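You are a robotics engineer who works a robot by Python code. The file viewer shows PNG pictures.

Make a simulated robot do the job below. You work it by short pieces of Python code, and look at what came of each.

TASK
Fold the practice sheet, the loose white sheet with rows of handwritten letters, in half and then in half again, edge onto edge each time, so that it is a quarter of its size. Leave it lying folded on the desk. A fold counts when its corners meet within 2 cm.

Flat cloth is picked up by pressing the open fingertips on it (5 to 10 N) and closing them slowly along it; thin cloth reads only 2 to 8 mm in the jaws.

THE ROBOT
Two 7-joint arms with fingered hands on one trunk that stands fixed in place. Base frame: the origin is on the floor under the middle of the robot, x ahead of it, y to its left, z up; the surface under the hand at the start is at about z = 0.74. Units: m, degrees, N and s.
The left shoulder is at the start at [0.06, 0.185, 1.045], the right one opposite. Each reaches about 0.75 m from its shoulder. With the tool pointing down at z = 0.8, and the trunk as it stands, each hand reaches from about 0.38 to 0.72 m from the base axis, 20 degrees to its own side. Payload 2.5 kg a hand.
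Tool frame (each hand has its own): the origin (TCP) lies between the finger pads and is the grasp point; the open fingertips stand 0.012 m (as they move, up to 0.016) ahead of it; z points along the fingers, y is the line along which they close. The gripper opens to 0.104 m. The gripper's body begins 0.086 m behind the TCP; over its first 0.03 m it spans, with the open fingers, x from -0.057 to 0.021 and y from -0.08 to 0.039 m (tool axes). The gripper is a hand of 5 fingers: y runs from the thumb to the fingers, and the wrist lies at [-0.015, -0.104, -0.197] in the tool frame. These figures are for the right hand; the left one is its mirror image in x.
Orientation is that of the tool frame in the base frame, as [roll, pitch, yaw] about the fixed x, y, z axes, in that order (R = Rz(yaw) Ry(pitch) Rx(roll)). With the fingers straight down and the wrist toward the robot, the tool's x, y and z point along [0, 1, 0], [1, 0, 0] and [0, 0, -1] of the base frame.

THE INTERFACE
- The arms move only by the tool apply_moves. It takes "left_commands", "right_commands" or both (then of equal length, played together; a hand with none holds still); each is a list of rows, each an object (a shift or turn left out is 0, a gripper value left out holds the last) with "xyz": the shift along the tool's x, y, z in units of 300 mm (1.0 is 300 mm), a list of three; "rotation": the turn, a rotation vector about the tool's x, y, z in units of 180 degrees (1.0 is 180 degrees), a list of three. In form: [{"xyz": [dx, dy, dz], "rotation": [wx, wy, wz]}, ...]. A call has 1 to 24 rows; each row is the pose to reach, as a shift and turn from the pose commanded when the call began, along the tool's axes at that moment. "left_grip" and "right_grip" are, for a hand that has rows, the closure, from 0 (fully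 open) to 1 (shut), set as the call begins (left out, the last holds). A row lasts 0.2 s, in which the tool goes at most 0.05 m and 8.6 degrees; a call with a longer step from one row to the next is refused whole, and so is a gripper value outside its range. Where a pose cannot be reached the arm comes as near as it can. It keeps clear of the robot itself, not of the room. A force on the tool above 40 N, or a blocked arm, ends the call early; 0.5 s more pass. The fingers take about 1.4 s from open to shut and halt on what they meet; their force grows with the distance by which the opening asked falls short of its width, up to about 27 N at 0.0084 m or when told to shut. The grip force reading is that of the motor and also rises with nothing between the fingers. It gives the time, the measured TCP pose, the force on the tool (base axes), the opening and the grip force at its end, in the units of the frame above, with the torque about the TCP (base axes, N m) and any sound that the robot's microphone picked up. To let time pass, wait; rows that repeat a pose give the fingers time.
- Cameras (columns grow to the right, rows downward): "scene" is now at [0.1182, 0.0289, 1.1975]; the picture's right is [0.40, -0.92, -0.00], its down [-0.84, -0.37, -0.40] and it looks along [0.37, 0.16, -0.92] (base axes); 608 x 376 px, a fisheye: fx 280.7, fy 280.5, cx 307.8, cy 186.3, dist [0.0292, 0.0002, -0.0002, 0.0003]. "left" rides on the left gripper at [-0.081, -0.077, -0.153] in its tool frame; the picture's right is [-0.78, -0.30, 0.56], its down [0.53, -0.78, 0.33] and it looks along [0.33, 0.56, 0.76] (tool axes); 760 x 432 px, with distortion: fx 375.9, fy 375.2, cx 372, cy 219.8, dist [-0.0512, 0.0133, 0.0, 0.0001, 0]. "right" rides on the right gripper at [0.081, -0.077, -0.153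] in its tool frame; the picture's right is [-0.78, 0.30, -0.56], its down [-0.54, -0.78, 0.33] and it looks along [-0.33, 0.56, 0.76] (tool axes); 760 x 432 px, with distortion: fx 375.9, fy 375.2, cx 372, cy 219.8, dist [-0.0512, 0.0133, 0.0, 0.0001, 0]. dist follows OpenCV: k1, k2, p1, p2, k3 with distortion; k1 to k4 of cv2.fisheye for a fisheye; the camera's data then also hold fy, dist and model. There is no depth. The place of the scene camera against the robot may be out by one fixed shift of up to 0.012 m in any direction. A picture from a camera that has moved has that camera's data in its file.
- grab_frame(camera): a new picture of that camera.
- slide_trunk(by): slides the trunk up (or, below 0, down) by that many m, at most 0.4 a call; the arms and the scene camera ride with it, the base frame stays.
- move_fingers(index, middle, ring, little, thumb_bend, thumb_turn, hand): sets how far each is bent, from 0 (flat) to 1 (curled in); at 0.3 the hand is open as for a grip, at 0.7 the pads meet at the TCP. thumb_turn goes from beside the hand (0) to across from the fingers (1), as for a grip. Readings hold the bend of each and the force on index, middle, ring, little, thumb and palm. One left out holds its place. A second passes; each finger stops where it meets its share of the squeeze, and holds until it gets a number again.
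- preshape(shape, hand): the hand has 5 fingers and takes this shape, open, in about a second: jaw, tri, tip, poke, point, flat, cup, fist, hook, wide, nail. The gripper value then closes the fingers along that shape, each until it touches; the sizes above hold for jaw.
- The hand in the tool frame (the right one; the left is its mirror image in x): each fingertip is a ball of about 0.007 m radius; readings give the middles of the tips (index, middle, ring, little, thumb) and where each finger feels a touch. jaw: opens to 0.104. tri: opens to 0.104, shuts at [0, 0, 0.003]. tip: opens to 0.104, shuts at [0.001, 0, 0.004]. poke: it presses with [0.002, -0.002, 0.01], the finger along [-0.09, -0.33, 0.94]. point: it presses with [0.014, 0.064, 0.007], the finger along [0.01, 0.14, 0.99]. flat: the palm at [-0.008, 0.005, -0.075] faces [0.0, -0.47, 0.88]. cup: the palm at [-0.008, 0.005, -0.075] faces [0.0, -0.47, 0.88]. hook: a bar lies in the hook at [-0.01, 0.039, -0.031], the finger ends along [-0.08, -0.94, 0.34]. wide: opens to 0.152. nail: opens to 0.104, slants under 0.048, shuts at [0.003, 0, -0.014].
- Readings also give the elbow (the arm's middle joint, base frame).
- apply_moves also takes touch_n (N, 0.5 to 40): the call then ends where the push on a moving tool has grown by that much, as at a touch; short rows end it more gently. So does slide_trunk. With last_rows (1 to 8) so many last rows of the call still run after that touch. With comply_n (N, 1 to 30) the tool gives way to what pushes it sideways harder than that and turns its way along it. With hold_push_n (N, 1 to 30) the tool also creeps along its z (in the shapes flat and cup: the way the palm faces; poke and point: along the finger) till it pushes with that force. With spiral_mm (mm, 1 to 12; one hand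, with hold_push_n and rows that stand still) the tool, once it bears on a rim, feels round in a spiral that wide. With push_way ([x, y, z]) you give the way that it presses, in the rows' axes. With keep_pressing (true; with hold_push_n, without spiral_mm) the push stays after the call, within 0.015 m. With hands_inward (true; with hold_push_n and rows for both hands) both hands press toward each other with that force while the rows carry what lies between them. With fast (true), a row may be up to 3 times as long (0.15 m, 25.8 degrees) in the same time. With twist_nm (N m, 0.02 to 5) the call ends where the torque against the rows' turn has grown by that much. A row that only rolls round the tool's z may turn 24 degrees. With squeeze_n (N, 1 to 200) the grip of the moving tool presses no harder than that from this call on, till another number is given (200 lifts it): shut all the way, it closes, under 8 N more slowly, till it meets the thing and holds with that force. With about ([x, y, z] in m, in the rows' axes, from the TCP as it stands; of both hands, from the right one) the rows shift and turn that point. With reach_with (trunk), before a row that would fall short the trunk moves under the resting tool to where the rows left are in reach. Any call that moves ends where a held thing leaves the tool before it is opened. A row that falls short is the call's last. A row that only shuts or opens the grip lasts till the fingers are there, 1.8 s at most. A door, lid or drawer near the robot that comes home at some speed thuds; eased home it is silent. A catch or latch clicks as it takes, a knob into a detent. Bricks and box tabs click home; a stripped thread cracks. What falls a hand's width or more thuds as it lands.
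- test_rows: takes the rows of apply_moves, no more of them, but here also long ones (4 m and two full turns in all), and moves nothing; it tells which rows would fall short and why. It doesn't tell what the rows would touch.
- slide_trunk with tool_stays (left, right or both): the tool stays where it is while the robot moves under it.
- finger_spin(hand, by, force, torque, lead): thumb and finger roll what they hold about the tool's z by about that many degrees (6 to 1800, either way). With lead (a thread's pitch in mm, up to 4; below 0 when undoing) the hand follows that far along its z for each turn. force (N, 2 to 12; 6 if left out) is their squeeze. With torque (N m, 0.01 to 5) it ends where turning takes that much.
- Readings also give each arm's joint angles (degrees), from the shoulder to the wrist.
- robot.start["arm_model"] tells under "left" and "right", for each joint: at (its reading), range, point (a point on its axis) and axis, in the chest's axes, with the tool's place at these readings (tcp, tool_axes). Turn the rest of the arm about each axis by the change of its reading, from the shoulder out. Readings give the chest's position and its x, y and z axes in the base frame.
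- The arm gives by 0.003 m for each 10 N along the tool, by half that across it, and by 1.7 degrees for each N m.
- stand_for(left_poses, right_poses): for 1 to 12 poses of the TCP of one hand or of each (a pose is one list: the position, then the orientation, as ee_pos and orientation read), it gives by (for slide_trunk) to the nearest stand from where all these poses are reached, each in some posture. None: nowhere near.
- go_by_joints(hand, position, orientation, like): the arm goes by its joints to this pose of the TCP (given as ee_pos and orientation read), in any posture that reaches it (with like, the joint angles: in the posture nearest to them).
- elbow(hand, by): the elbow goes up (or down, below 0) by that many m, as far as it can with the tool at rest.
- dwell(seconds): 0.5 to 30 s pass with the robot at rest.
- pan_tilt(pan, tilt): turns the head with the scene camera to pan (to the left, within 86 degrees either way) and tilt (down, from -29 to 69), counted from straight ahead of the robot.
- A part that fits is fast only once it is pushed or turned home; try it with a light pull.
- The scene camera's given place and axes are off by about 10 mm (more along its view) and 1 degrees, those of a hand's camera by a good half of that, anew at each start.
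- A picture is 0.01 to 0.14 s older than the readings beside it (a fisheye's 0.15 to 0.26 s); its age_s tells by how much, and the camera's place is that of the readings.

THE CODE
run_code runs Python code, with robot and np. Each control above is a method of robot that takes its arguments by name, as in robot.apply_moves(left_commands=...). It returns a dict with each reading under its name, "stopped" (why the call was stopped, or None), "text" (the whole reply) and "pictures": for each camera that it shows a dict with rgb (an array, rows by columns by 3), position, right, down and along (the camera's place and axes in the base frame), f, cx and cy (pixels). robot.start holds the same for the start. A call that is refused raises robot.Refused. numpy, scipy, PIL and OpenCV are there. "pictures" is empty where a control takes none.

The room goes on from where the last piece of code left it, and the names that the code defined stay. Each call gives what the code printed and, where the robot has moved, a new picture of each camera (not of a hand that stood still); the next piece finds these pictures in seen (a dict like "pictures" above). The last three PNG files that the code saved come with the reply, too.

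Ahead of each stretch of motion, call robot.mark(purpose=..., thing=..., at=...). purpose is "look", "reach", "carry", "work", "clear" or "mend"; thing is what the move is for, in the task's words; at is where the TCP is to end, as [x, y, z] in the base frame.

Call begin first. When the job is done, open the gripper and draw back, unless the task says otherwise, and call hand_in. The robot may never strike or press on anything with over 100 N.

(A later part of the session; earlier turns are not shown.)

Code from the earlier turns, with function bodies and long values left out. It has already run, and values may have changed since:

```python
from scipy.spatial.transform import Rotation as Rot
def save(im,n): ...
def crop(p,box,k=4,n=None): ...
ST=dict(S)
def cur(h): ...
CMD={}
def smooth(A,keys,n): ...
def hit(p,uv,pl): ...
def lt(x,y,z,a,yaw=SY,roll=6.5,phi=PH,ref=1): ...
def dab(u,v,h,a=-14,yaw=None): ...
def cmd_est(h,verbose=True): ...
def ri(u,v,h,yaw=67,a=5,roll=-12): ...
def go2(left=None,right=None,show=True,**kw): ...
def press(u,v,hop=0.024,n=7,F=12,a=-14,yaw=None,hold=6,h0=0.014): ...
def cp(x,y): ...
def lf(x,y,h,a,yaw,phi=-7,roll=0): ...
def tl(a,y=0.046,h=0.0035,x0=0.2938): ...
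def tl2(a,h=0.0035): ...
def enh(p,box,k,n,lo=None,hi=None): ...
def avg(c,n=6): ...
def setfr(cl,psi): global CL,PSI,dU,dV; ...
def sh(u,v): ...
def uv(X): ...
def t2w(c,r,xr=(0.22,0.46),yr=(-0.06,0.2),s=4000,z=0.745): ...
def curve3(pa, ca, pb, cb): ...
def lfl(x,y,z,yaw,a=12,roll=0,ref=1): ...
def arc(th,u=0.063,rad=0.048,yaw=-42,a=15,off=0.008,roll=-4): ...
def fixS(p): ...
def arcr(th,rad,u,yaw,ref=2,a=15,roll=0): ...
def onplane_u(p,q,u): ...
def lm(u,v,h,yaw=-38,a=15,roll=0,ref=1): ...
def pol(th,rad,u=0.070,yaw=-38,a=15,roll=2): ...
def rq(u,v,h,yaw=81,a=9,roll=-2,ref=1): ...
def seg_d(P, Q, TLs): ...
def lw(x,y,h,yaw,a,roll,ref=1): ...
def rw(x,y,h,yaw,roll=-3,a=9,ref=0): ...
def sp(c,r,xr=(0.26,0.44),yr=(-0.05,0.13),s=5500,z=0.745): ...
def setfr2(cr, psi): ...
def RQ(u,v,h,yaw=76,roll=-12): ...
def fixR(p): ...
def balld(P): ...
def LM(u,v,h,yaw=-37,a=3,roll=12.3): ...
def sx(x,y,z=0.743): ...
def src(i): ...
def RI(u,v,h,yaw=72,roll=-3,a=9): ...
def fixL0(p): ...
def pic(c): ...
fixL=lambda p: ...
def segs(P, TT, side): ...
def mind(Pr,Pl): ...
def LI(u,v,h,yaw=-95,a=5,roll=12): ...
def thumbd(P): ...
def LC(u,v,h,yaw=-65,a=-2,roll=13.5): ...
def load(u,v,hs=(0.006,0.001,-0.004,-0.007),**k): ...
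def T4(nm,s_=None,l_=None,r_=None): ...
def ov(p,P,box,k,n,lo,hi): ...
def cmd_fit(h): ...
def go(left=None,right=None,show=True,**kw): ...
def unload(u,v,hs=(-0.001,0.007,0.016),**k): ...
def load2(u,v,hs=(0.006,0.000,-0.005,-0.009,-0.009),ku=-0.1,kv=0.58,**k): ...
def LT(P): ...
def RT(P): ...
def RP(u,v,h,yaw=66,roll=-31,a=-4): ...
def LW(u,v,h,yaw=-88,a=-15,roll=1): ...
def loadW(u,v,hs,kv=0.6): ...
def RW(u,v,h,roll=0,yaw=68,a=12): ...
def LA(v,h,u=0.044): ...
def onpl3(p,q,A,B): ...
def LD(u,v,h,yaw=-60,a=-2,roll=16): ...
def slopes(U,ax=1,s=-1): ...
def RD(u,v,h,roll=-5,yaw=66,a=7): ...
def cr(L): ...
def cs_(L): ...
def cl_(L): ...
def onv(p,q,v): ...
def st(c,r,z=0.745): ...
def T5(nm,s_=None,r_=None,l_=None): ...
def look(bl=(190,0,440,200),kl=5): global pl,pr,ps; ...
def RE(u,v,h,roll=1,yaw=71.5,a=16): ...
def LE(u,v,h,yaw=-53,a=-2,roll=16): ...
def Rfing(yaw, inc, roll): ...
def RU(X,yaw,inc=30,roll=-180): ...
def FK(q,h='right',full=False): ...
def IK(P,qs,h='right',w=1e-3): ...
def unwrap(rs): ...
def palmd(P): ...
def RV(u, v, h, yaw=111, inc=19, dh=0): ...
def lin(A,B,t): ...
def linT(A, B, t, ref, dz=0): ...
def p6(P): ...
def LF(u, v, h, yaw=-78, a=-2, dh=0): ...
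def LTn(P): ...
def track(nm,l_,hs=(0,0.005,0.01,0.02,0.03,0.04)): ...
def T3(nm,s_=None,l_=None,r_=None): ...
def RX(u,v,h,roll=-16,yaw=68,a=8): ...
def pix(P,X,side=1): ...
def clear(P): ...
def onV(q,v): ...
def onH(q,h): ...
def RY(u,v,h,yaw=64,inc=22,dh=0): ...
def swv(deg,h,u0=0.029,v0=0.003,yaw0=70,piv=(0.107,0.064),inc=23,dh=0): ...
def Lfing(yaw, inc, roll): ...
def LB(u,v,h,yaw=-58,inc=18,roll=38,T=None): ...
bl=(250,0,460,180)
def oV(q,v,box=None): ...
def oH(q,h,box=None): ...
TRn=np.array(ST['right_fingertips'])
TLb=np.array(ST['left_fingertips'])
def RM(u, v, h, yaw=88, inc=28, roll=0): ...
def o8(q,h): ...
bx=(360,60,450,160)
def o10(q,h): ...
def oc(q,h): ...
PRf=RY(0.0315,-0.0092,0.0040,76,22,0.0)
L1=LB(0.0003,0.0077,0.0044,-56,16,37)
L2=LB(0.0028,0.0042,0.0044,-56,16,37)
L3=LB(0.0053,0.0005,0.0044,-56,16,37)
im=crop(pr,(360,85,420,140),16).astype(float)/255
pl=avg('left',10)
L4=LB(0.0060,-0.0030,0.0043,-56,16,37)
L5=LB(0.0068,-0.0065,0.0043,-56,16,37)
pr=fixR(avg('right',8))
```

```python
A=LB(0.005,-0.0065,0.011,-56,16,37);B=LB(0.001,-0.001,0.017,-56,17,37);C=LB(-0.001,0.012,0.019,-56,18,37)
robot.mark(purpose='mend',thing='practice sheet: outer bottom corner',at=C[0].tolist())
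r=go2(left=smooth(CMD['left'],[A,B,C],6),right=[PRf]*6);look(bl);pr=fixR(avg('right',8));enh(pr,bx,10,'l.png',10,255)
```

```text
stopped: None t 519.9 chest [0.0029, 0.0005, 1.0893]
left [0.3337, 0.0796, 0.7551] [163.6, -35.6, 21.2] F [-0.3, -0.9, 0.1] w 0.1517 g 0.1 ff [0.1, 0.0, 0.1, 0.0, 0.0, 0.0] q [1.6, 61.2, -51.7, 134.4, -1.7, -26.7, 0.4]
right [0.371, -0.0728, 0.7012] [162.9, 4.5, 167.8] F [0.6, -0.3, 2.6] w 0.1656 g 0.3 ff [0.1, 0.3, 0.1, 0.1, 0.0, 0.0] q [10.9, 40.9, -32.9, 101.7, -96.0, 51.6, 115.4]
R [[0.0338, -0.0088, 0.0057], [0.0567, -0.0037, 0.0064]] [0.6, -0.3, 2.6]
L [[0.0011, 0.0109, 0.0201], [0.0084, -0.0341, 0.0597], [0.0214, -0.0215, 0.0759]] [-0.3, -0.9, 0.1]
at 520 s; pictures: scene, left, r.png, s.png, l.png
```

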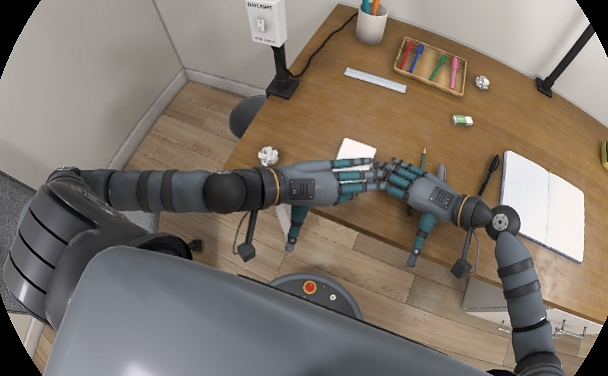

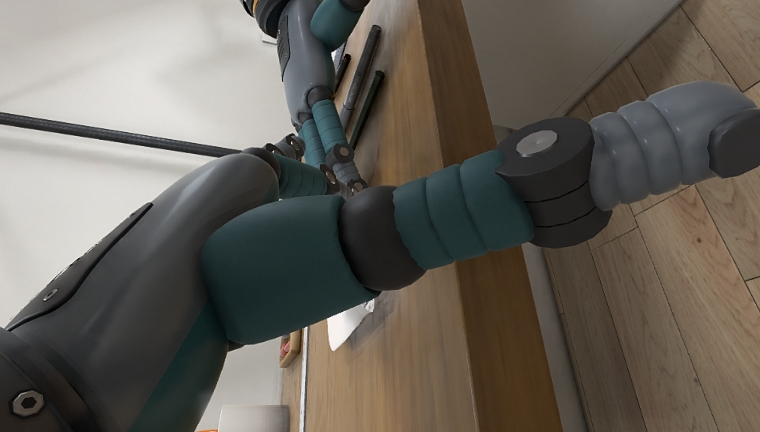

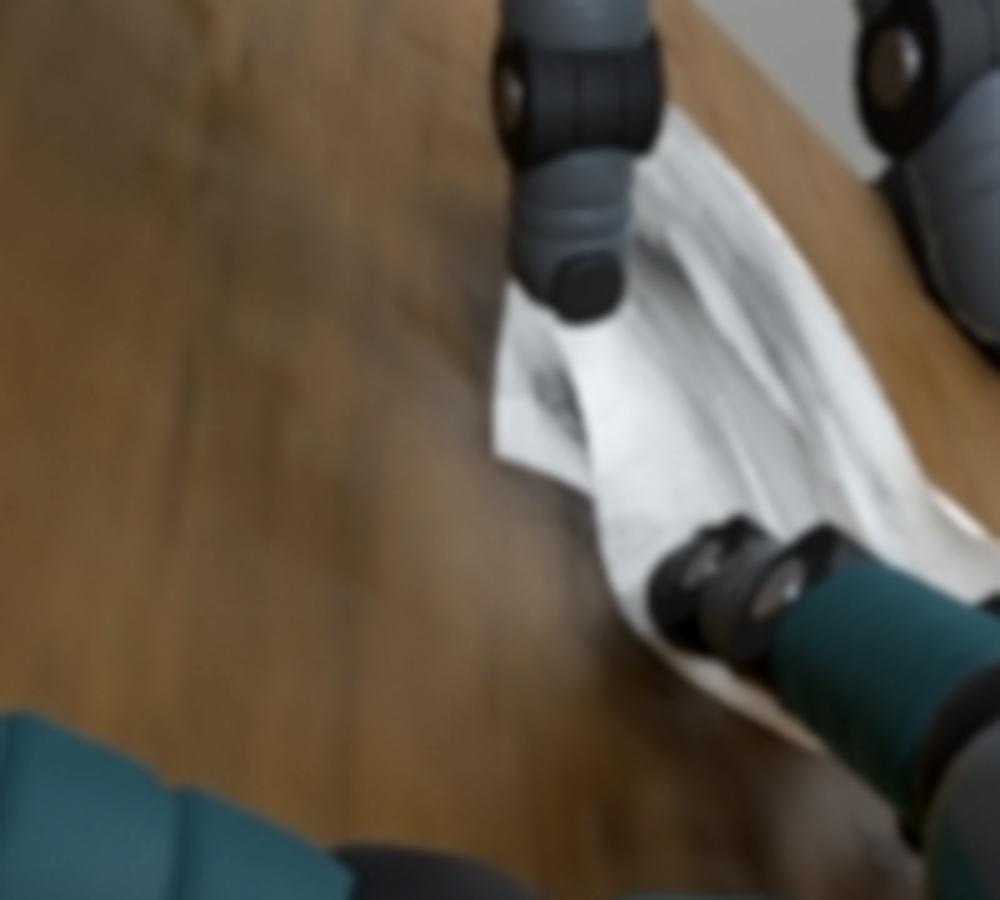

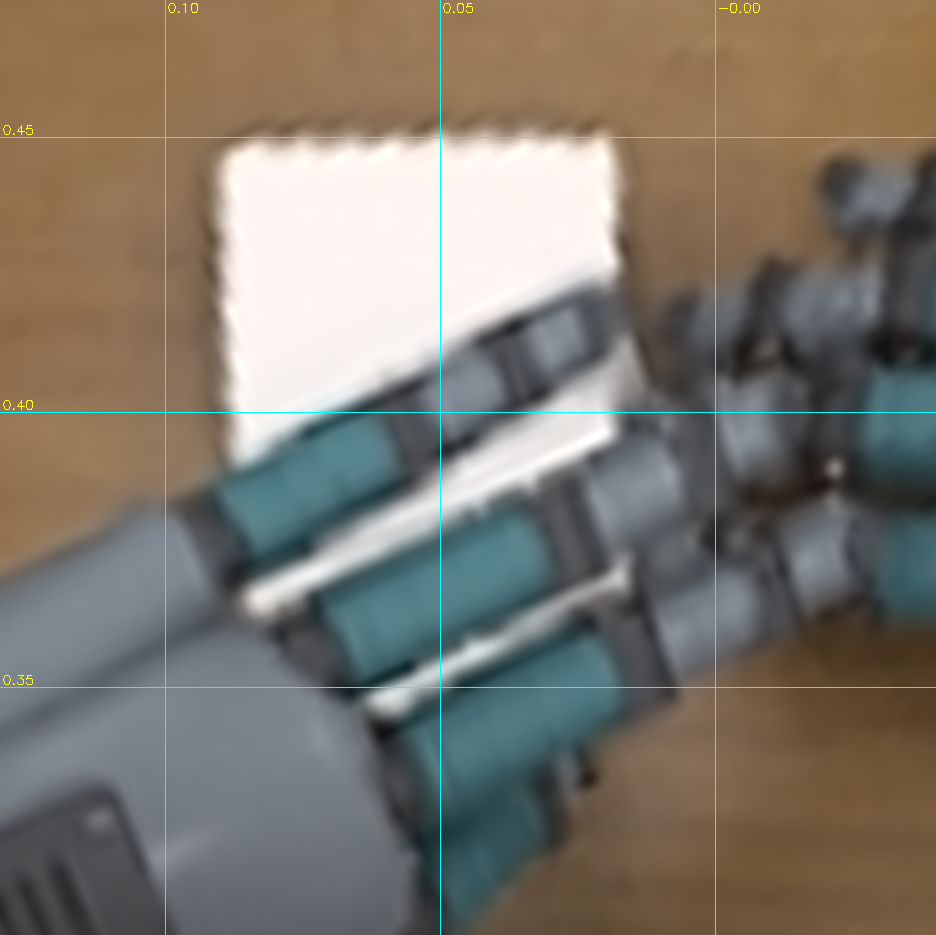

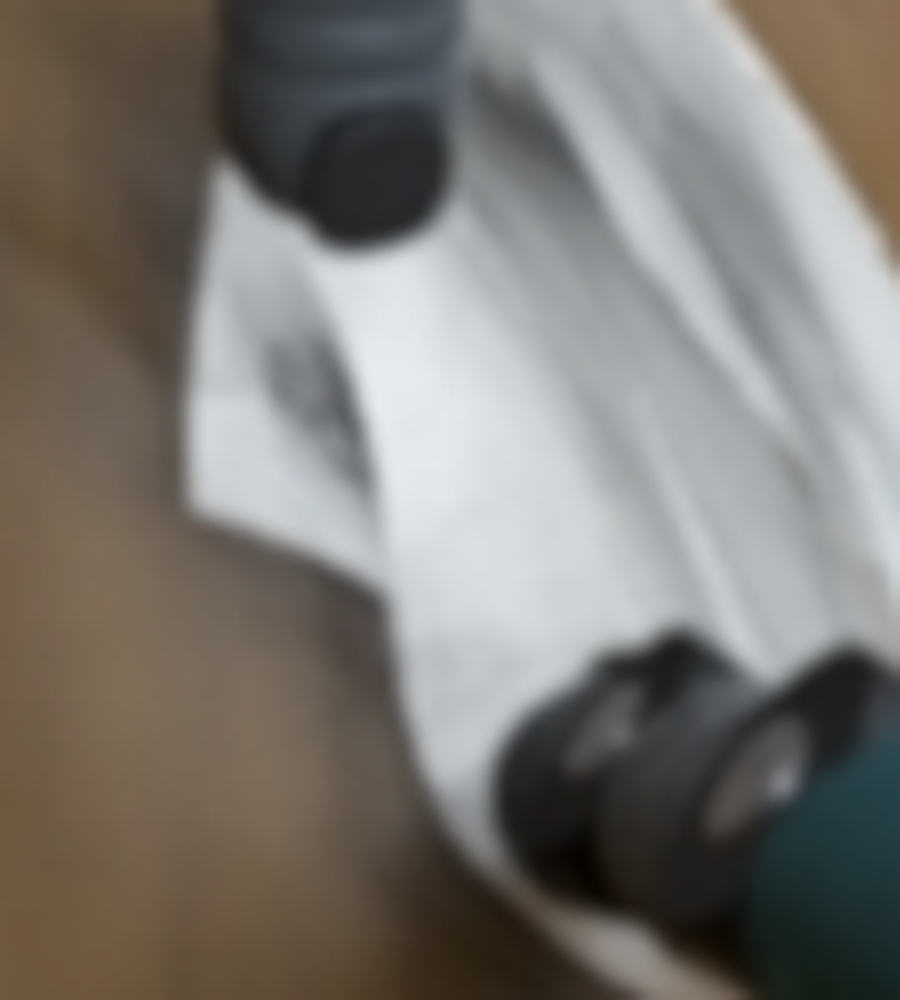

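```python
PLl=LB(0.0055,0.0095,0.0042,-56,17,37)
robot.mark(purpose='work',thing='practice sheet: hold the outer bottom corner',at=PLl[0].tolist())
r=go2(left=smooth(CMD['left'],[LB(0.003,0.0105,0.011,-56,17.5,37),PLl],5)+[PLl],right=[PRf]*6);look(bl);pr=fixR(avg('right',8));enh(pr,bx,10,'l.png',10,255)
```

```text
stopped: None t 521.6 chest [0.0028, 0.0005, 1.0893]
left [0.3386, 0.0783, 0.7403] [162.7, -35.6, 21.7] F [1.0, 0.4, 2.2] w 0.152 g 0.1 ff [0.6, 0.0, 0.0, 0.0, 0.1, 0.1] q [1.3, 58.9, -51.9, 130.0, -2.7, -23.4, 0.1]
right [0.371, -0.0728, 0.7012] [162.9, 4.5, 167.8] F [0.6, -1.9, 2.7] w 0.1656 g 0.0 ff [0.1, 0.3, 0.0, 0.1, 0.0, 0.1] q [10.9, 40.9, -32.9, 101.7, -95.9, 51.6, 115.4]
R [[0.0338, -0.0088, 0.0057], [0.0567, -0.0037, 0.0064]] [0.6, -1.9, 2.7]
L [[0.0051, 0.0084, 0.007], [0.013, -0.035, 0.0461], [0.026, -0.0222, 0.0622]] [1.0, 0.4, 2.2]
at 522 s; pictures: scene, left, r.png, s.png, l.png
```

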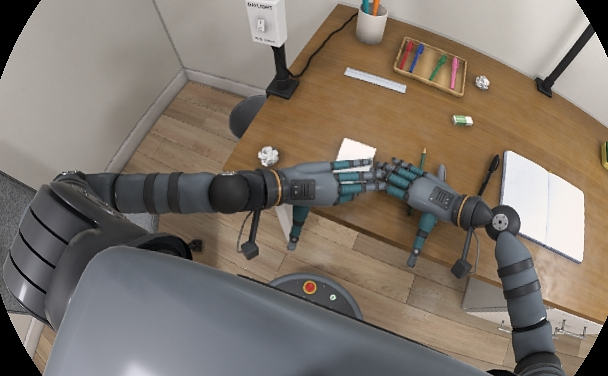

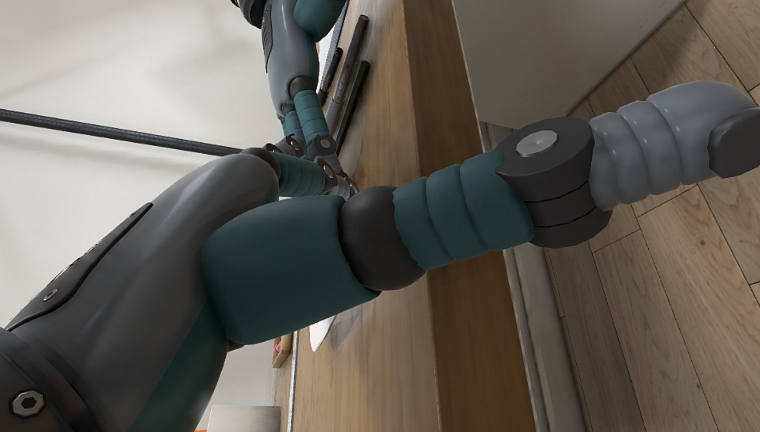

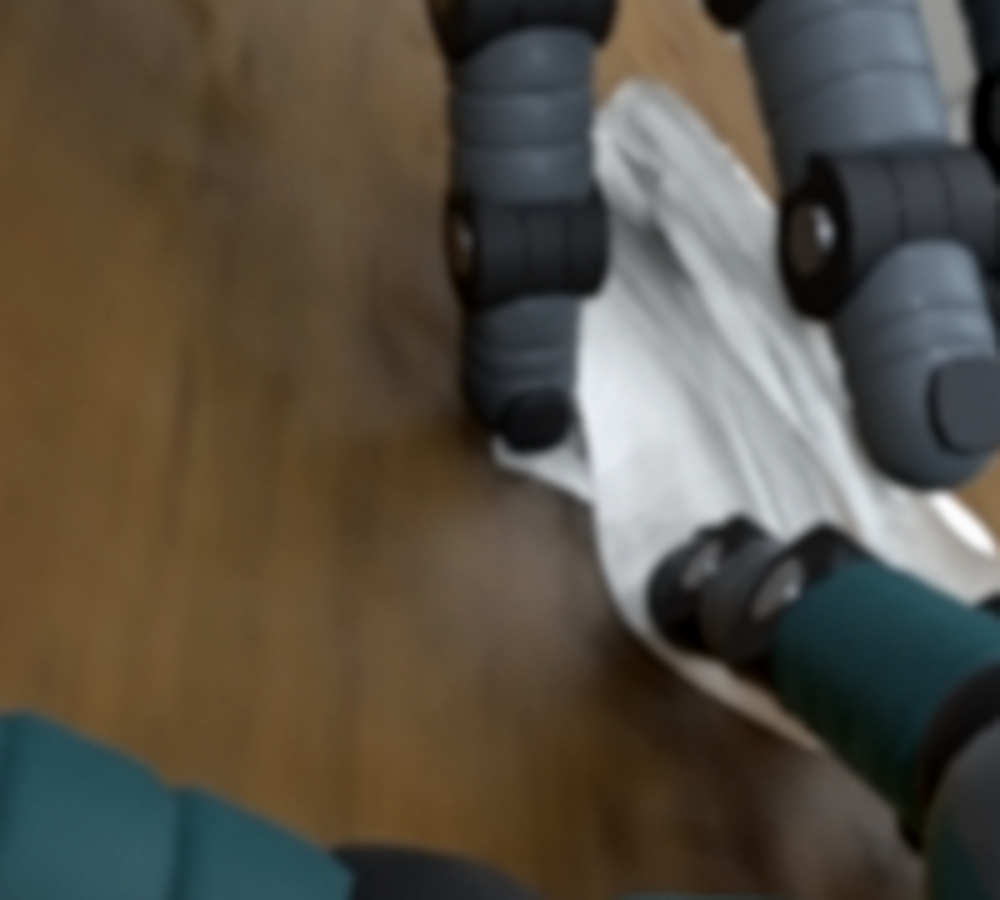

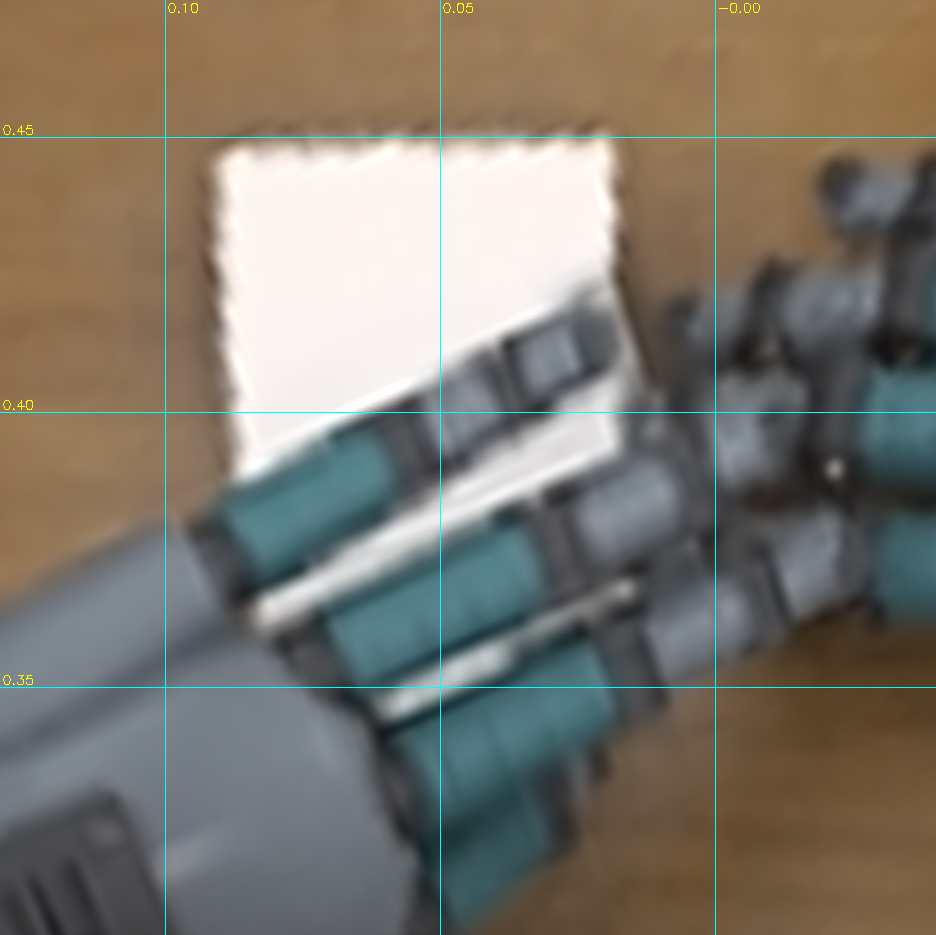

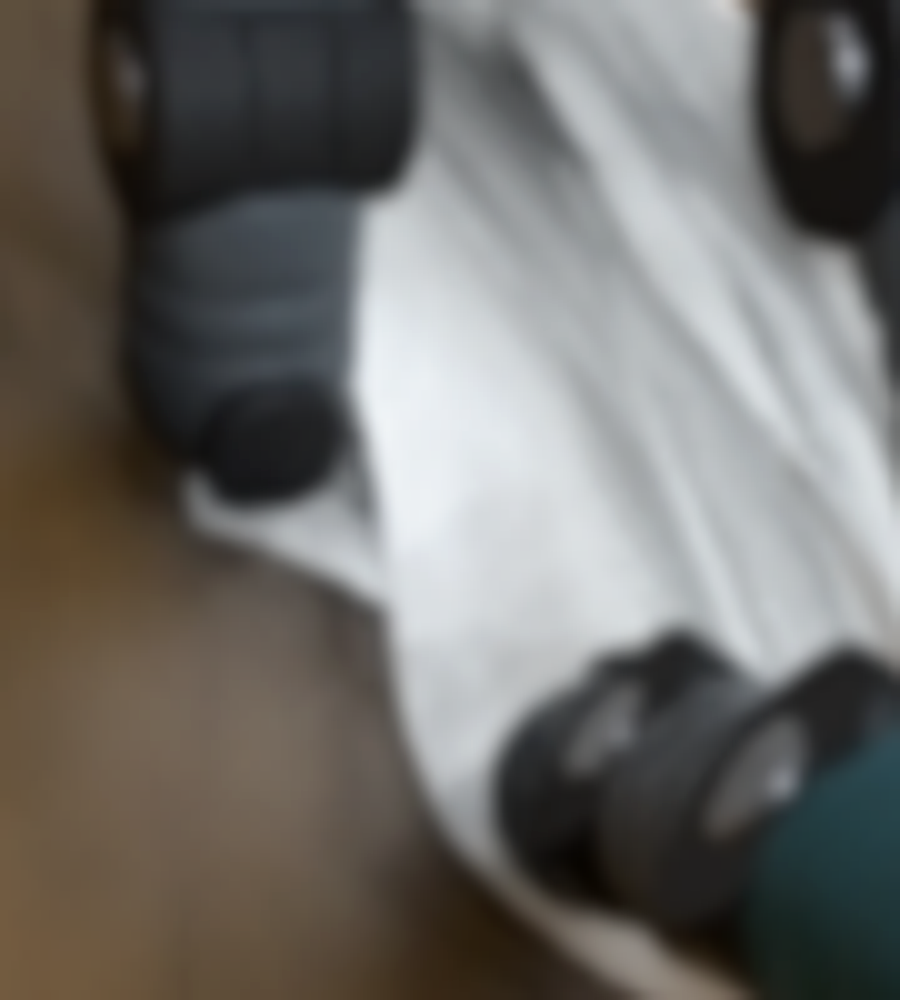

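```python
def show(K,T=None): print(np.round(uv(np.array([K[0]+K[1]@t for t in (TRn if T is None else T)])),4).tolist())
K1=RY(0.0315,-0.0075,0.0125,76,22,-0.0035);show(K1)
K2=RY(0.031,0.002,0.0165,77,21,-0.0055);show(K2)
K3=RY(0.031,0.010,0.0165,84,21,-0.0045);show(K3)
K4=RY(0.031,0.0115,0.0065,87,21,-0.001);show(K4)
print(np.round(TRn,4),ST['right_bend'])
```

```text
[[0.0315, -0.0075, 0.0125], [0.0567, -0.0033, 0.009], [0.0734, -0.019, 0.0094], [0.0872, -0.0466, 0.0184], [-0.1038, -0.1191, 0.0479]]
[[0.031, 0.002, 0.0165], [0.0558, 0.0058, 0.011], [0.0722, -0.0101, 0.0093], [0.0861, -0.0383, 0.0159], [-0.1031, -0.1086, 0.0588]]
[[0.031, 0.01, 0.0165], [0.0553, 0.0172, 0.012], [0.0738, 0.0037, 0.0112], [0.0911, -0.0223, 0.0187], [-0.0883, -0.1179, 0.0545]]
[[0.031, 0.0115, 0.0065], [0.0548, 0.0213, 0.0055], [0.0745, 0.0099, 0.0078], [0.0933, -0.0138, 0.0186], [-0.078, -0.1285, 0.0296]]
[[ 0.0114  0.0908 -0.0189]
 [-0.0114  0.1016 -0.0138]
 [-0.0321  0.0929 -0.0184]
 [-0.0531  0.0749 -0.0347]
 [ 0.1074 -0.0434 -0.0881]] [0.04, 0.03, 0.05, 0.0, 0.05, 0.02]
at 522 s; pictures: none, as the robot has not moved
```

```python
robot.mark(purpose='reach',thing='practice sheet: inner layer over the outer one',at=K2[0].tolist())
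r=go2(right=smooth(CMD['right'],[K1,K2],7),left=[PLl]*7);look(bl);save(crop(pr,(340,0,540,200),5),'l.png')
```

```text
stopped: stopped in row 6 (right hand): the held thing left the tool; the commanded pose is now the measured one t 523.3 chest [0.0028, 0.0003, 1.0893]
left [0.338, 0.0779, 0.74] [162.4, -35.5, 21.8] F [-1.3, 0.5, 2.1] w 0.1526 g 0.3 ff [0.8, 0.0, 0.0, 0.0, 0.0, 0.0] q [1.1, 58.9, -51.9, 130.1, -2.8, -23.3, 0.1]
right [0.357, -0.0691, 0.7088] [163.5, -5.5, 164.7] F [0.5, 0.1, -0.2] w 0.1647 g 0.1 ff [0.0, 0.0, 0.1, 0.0, 0.0, 0.1] q [12.1, 40.8, -33.3, 101.6, -94.5, 54.9, 125.2]
stopped: None t 524.8 chest [0.0032, 0.0005, 1.0893]
left [0.339, 0.0783, 0.7396] [161.4, -34.9, 21.8] F [-1.3, 3.5, 1.7] w 0.1516 g 0.1 ff [0.1, 0.0, 0.0, 0.1, 0.0, 0.0] q [1.3, 59.5, -51.8, 129.3, -2.1, -21.0, 0.5]
right [0.3514, -0.0581, 0.7085] [162.5, -10.7, 163.4] F [0.4, -3.1, -2.0] w 0.1652 g 0.1 ff [0.0, 0.0, 0.1, 0.0, 0.0, 0.0] q [12.7, 39.4, -33.6, 100.0, -92.3, 56.2, 127.9]
R [[0.0324, 0.0014, 0.014], [0.0556, 0.0062, 0.0094]] [0.4, -3.1, -2.0]
L [[0.0057, 0.01, 0.0063], [0.0128, -0.0336, 0.0482], [0.0258, -0.0212, 0.0632]] [-1.3, 3.5, 1.7]
at 525 s; pictures: scene, right, r.png, s.png, l.png
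```

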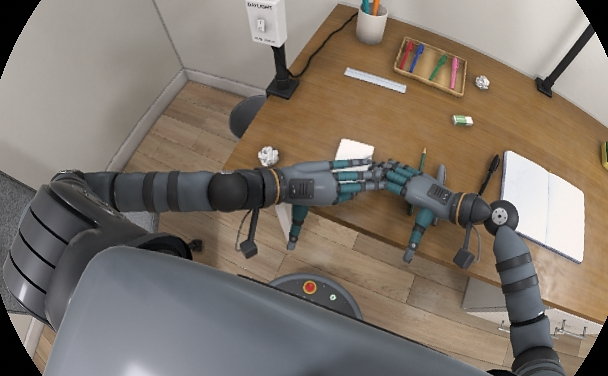

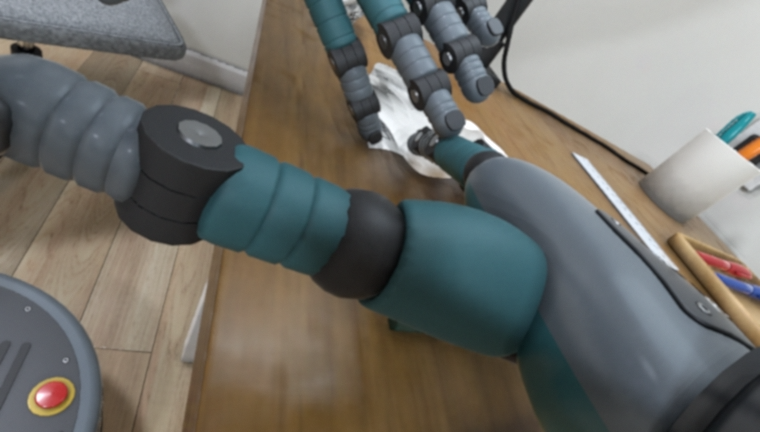

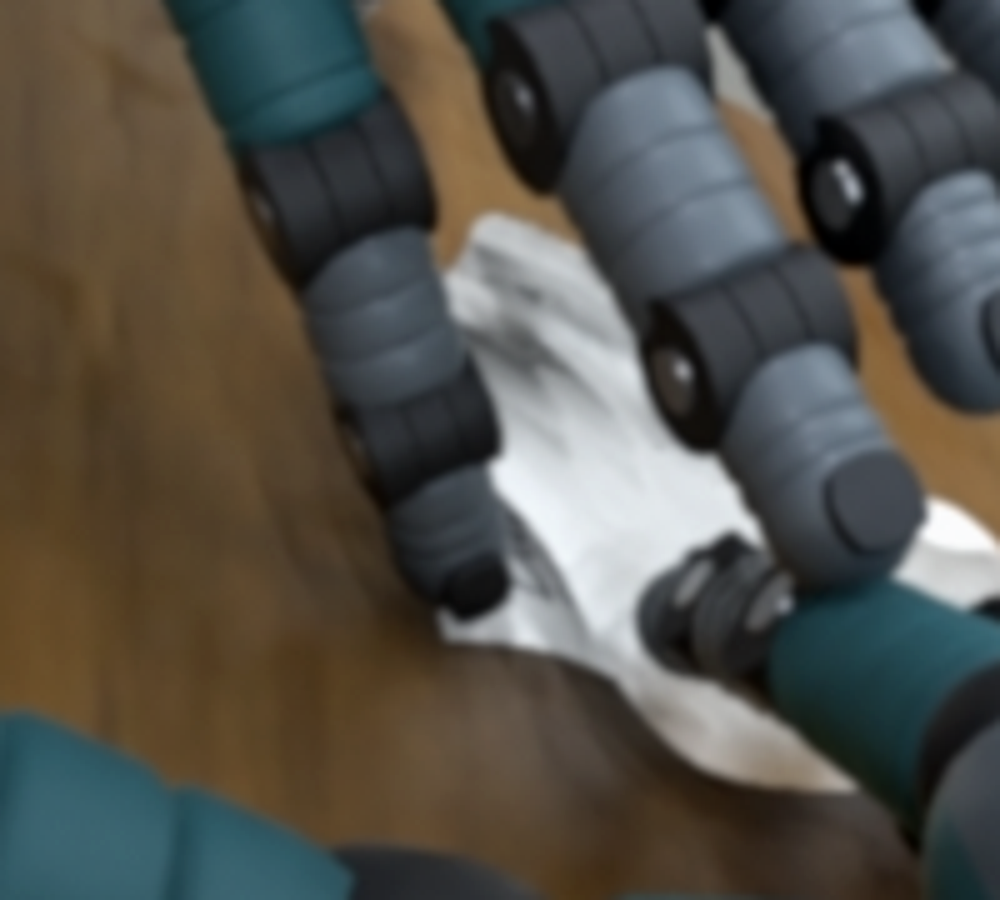

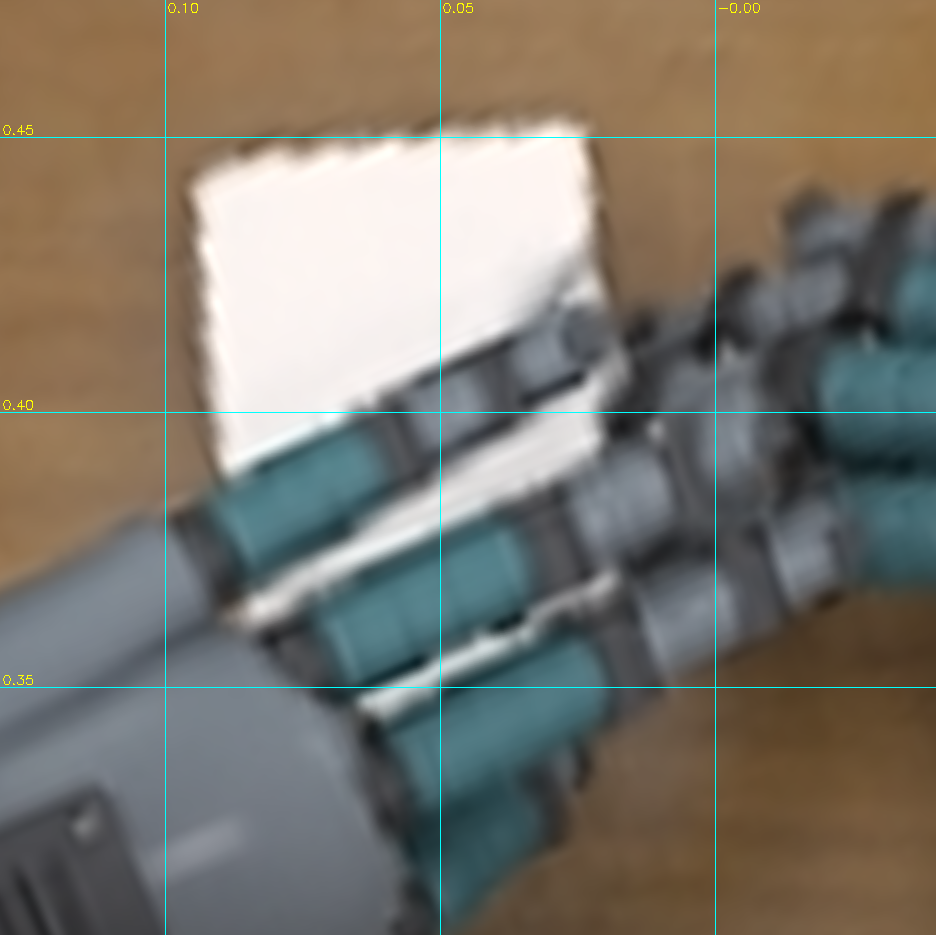

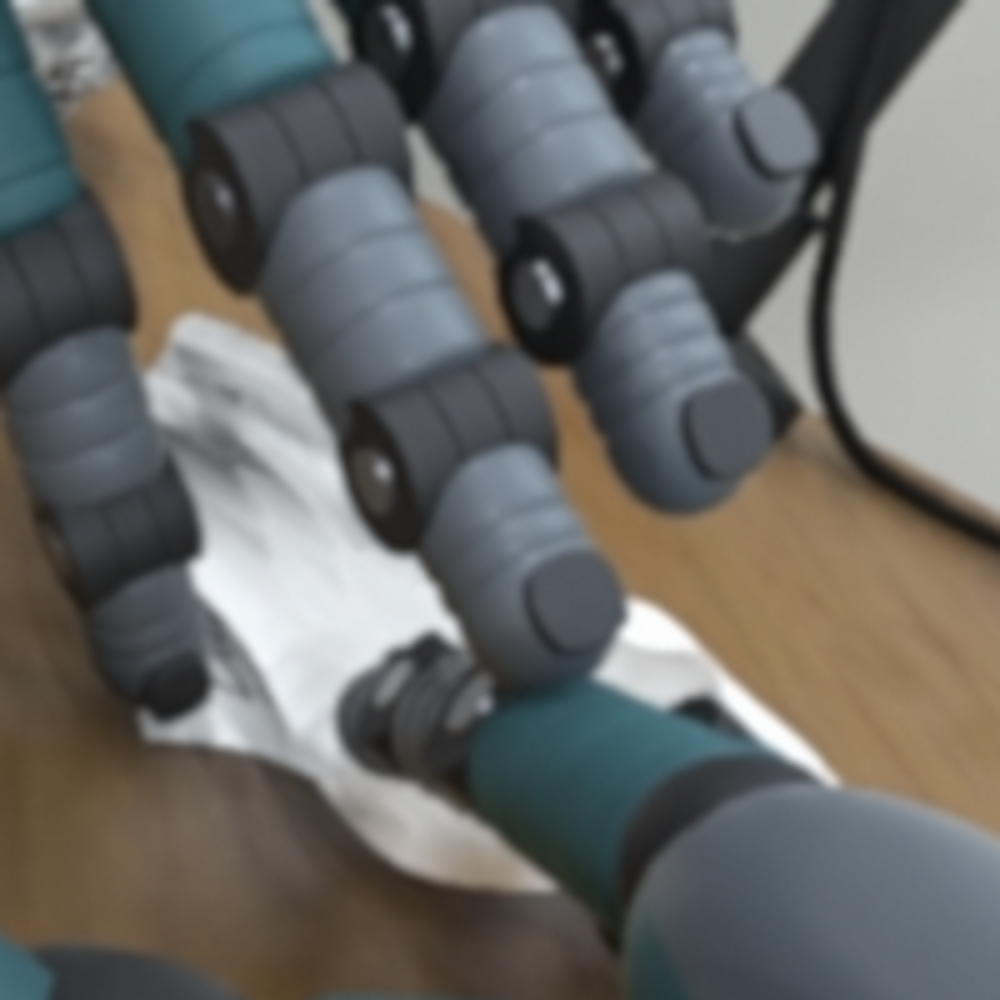

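```python
def palmpts(P,mir):
    c=np.array([-0.008*mir,0.005,-0.075]);e=np.array([0,0.88,0.47])
    pts=np.array([c+s*e+[x*mir,0,0] for s in np.linspace(-0.09,0.04,8) for x in np.linspace(-0.04,0.035,6)])
    return pts@P[1].T+P[0]
def thumbpts(P,T,mir):
    th=np.linspace(T[4],np.array([0.025*mir,-0.02,-0.095]),8);rr=np.linspace(0.009,0.02,8);W=th@P[1].T+P[0]
    return np.round(np.c_[W[:,0],W[:,1],W[:,2]-0.74-rr],3)
for inc in (21,17,15):
    K=RY(0.031,0.0115,0.0055,87,inc,0);show(K);W=palmpts(K,1);print(inc,'palm min',np.round(W[np.argmin(W[:,2])],3),thumbpts(K,TRn,1)[[0,2,4,7]].tolist())
for inc in (17,12,9):
    K=LB(0.0055,0.0095,0.0042,-56,inc,37);show(K,TLb);W=palmpts(K,-1);print(inc,'palm min',np.round(W[np.argmin(W[:,2])],3),thumbpts(K,TLb,-1)[[0,2,4,7]].tolist(),palmd(K))
```

```text
[[0.031, 0.0115, 0.0055], [0.0546, 0.0217, 0.0055], [0.0744, 0.0107, 0.0088], [0.0931, -0.0127, 0.0204], [-0.0766, -0.1302, 0.0244]]
21 palm min [ 0.353 -0.029  0.765] [[0.27, -0.116, 0.015], [0.294, -0.111, 0.018], [0.317, -0.106, 0.02], [0.352, -0.098, 0.024]]
[[0.031, 0.0115, 0.0055], [0.0547, 0.0214, 0.0055], [0.0745, 0.0099, 0.0073], [0.0932, -0.0145, 0.0166], [-0.0779, -0.1299, 0.0174]]
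17 palm min [ 0.353 -0.03   0.761] [[0.269, -0.116, 0.008], [0.292, -0.111, 0.01], [0.316, -0.107, 0.012], [0.351, -0.1, 0.015]]
[[0.031, 0.0115, 0.0055], [0.0548, 0.0213, 0.0055], [0.0745, 0.0096, 0.0066], [0.0932, -0.0152, 0.0147], [-0.0785, -0.1297, 0.0139]]
15 palm min [ 0.353 -0.03   0.759] [[0.268, -0.116, 0.005], [0.292, -0.111, 0.007], [0.316, -0.107, 0.008], [0.351, -0.101, 0.011]]
[[0.0055, 0.0095, 0.0042], [0.0138, -0.0355, 0.0448], [0.0261, -0.0224, 0.0611], [0.0314, 0.0061, 0.0784], [-0.1422, 0.0851, -0.0074]]
17 palm min [0.291 0.036 0.777] [[0.195, 0.096, -0.016], [0.213, 0.096, -0.002], [0.23, 0.097, 0.012], [0.257, 0.097, 0.034]] [0.083 0.103]
[[0.0055, 0.0095, 0.0042], [0.0118, -0.0323, 0.0483], [0.0235, -0.018, 0.0642], [0.028, 0.0116, 0.0795], [-0.1414, 0.0838, -0.0197]]
12 palm min [0.289 0.038 0.774] [[0.196, 0.095, -0.029], [0.213, 0.096, -0.014], [0.23, 0.098, 0.001], [0.255, 0.1, 0.024]] [0.074 0.1  ]
[[0.0055, 0.0095, 0.0042], [0.0106, -0.0303, 0.0503], [0.0218, -0.0153, 0.0659], [0.0259, 0.015, 0.08], [-0.1406, 0.0826, -0.027]]
9 palm min [0.289 0.039 0.771] [[0.197, 0.094, -0.036], [0.213, 0.096, -0.02], [0.229, 0.098, -0.005], [0.254, 0.102, 0.018]] [0.068 0.099]
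at 525 s; pictures: none, as the robot has not moved
```

```python
dR=Rfing(90,0,0).T@np.array([0,1,0.]);dL=Lfing(-90,0,0).T@np.array([0,-1,0.]);print(dR,dL)
def seg(P,t,d,L=0.09): return np.array([P[0]+P[1]@(t-d*s) for s in np.linspace(0,L,31)])
def gapLR(PL,PR,T=None):
    T=TLb if T is None else T
    out=[]
    for i in (1,2):
        a=seg(PL,T[i],dL,0.07);out.append(min(np.linalg.norm(a[:,None]-seg(PR,TRn[j],dR)[None],axis=2).min() for j in (0,1,2)))
    return np.round(out,4)
print('now',gapLR(cur('left'),cur('right')))
def swiv(K,th,piv=(0.104,0.072)):
    c=np.r_[sh(*piv),0.74];R=Rot.from_euler('z',th,degrees=True).as_matrix();return (c+R@(K[0]-c),R@K[1])
Kd=RY(0.031,0.0125,0.0115,88,20,-0.001);Kp=RY(0.031,0.0135,0.0055,90,20,0)
for PL in (PLl,LB(0.0055,0.0095,0.0042,-56,9,37),LB(0.0055,0.0095,0.0042,-66,10,40),LB(0.0055,0.0095,0.0042,-70,12,42)):
    show(PL,TLb);print([gapLR(PL,K).tolist() for K in (Kd,Kp,swiv(Kp,-9))],palmd(PL),thumbpts(PL,TLb,-1)[[0,4,7]].tolist())
show(swiv(Kp,-9))
```

```text
[0.     0.7828 0.6222] [-0.      0.7828  0.6222]
now [0.0178 0.0368]
[[0.0055, 0.0095, 0.0042], [0.0138, -0.0355, 0.0448], [0.0261, -0.0224, 0.0611], [0.0314, 0.0061, 0.0784], [-0.1422, 0.0851, -0.0074]]
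[[0.0197, 0.0347], [0.025, 0.0401], [0.0162, 0.0336]] [0.083 0.103] [[0.195, 0.096, -0.016], [0.23, 0.097, 0.012], [0.257, 0.097, 0.034]]
[[0.0055, 0.0095, 0.0042], [0.0106, -0.0303, 0.0503], [0.0218, -0.0153, 0.0659], [0.0259, 0.015, 0.08], [-0.1406, 0.0826, -0.027]]
[[0.0273, 0.0419], [0.0326, 0.0474], [0.0225, 0.0416]] [0.068 0.099] [[0.197, 0.094, -0.036], [0.229, 0.098, -0.005], [0.254, 0.102, 0.018]]
[[0.0055, 0.0095, 0.0042], [0.0014, -0.0322, 0.0487], [0.0145, -0.02, 0.0653], [0.0234, 0.0085, 0.0808], [-0.1235, 0.1091, -0.0289]]
[[0.0322, 0.0415], [0.037, 0.047], [0.0219, 0.0403]] [0.06  0.079] [[0.213, 0.121, -0.038], [0.244, 0.118, -0.006], [0.267, 0.116, 0.018]]
[[0.0055, 0.0095, 0.0042], [-0.0028, -0.0336, 0.0467], [0.0108, -0.0232, 0.0641], [0.0216, 0.0038, 0.081], [-0.1148, 0.1201, -0.0268]]
[[0.0343, 0.0406], [0.0387, 0.0461], [0.0217, 0.0379]] [0.06  0.073] [[0.221, 0.132, -0.036], [0.251, 0.125, -0.003], [0.274, 0.12, 0.021]]
[[0.0227, 0.0256, 0.0055], [0.0473, 0.0333, 0.0055], [0.0658, 0.0201, 0.0084], [0.0819, -0.0054, 0.0195], [-0.0994, -0.104, 0.0227]]
at 525 s; pictures: none, as the robot has not moved
```

```python
PLm=LB(0.0057,0.0102,0.0041,-60,9,38)
K5=RY(0.031,0.0035,0.0150,80,20,-0.0035);show(K5)
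K6=RY(0.0305,0.008,0.0150,86,20,-0.0030);show(K6)
print(gapLR(PLm,K5),gapLR(PLm,K6))
robot.mark(purpose='reach',thing='practice sheet: inner layer over the outer one',at=K6[0].tolist())
Lp=smooth(CMD['left'],[PLm],4);Lp+= [PLm]*4
r=go2(left=Lp,right=smooth(CMD['right'],[K5,K6],8));look(bl);save(crop(pr,(340,0,540,200),5),'l.png')
```

```text
[[0.031, 0.0035, 0.015], [0.0558, 0.0094, 0.0115], [0.0735, -0.0052, 0.0112], [0.0891, -0.0321, 0.0191], [-0.0967, -0.1177, 0.047]]
[[0.0305, 0.008, 0.015], [0.0546, 0.0166, 0.012], [0.0738, 0.0041, 0.0122], [0.0921, -0.0209, 0.0205], [-0.0834, -0.1267, 0.0448]]
[0.0254 0.0409] [0.0267 0.04  ]
stopped: None t 526.9 chest [0.003, 0.0004, 1.0893]
left [0.3425, 0.076, 0.7332] [152.1, -37.1, 22.9] F [1.2, 0.2, 1.6] w 0.1516 g 0.7 ff [1.2, 0.0, 0.0, 0.0, 0.0, 0.0] q [-5.4, 58.1, -45.7, 121.6, -7.0, -3.2, 0.9]
right [0.3712, -0.0536, 0.7062] [161.2, -4.3, 174.7] F [-0.5, -1.1, 0.4] w 0.1651 g 0.1 ff [0.1, 0.1, 0.0, 0.0, 0.0, 0.1] q [19.7, 35.2, -35.7, 91.1, -88.2, 63.2, 112.8]
R [[0.0306, 0.0083, 0.0136], [0.0539, 0.0173, 0.0111]] [-0.5, -1.1, 0.4]
L [[0.0063, 0.0106, 0.0053], [0.0043, -0.0309, 0.0511], [0.0176, -0.0175, 0.0671]] [1.2, 0.2, 1.6]
Traceback (most recent call last):
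  File "code383", line 7, in <module>
    r=go2(left=Lp,right=smooth(CMD['right'],[K5,K6],8));look(bl);save(crop(pr,(340,0,540,200),5),'l.png')
                                                        ~~~~^^^^
  File "code280", line 6, in look
    enh(pr,bR2,5,'r.png',20,255);save(top(ps,0.745,XR,YR,5500),'s.png');enh(pl,bl,kl,'l.png',20,255)
                                      ~~~^^^^^^^^^^^^^^^^^^^^^
  File "code2", line 34, in top
    uv=proj(p,P).astype(np.float32).reshape(*X.shape,2)
       ~~~~^^^^^
  File "code2", line 16, in proj
    X=np.array(X,float).reshape(-1,3); c=(X-p['position'])@Rc(p); K,d=Kd(p)
                                                                      ~~^^^
TypeError: 'tuple' object is not callable
at 527 s; pictures: scene, right, left, r.png
```

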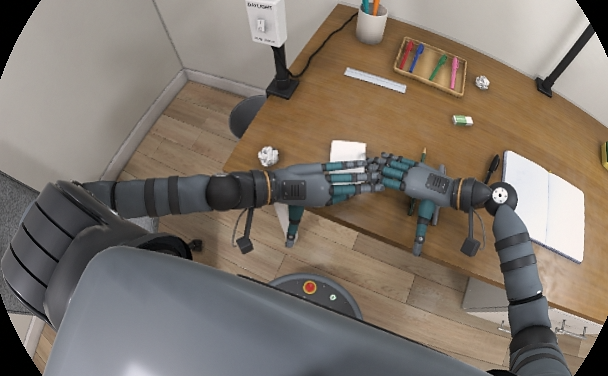

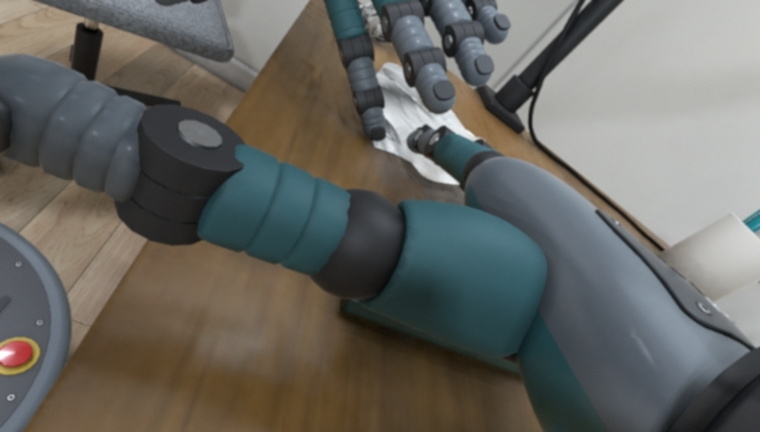

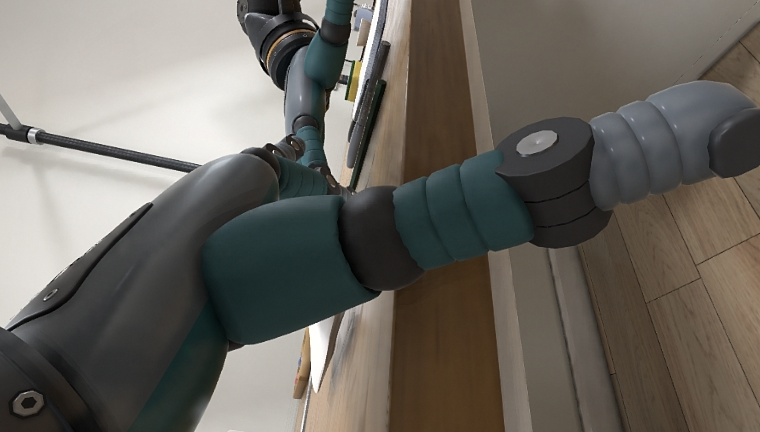

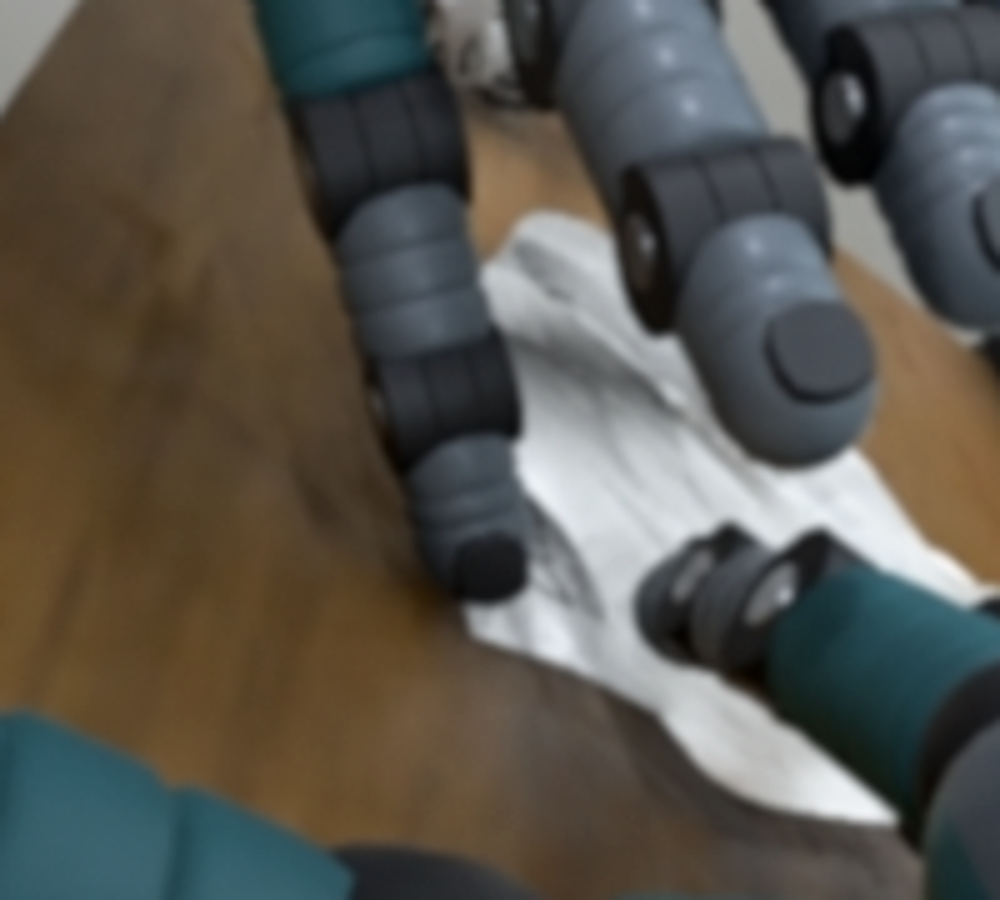

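```python
import linecache
src=''.join(linecache.getlines('code2'));i=src.find('def Kd');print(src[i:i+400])
exec(src[i:src.find('\ndef ',i+5)])
XR=(0.305,0.475);YR=(-0.03,0.14)
look(bl);save(crop(pr,(340,0,540,200),5),'l.png')
```

```text
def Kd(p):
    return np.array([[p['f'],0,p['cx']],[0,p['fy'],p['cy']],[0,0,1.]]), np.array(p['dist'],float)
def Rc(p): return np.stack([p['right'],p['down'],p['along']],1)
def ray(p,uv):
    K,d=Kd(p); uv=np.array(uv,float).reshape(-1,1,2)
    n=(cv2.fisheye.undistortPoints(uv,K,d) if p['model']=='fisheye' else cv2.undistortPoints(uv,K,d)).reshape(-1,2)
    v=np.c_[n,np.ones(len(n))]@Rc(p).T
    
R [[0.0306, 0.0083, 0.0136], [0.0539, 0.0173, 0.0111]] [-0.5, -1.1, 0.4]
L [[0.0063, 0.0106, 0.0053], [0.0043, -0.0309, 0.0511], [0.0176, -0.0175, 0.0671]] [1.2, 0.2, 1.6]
at 527 s; pictures: r.png, s.png, l.png
```

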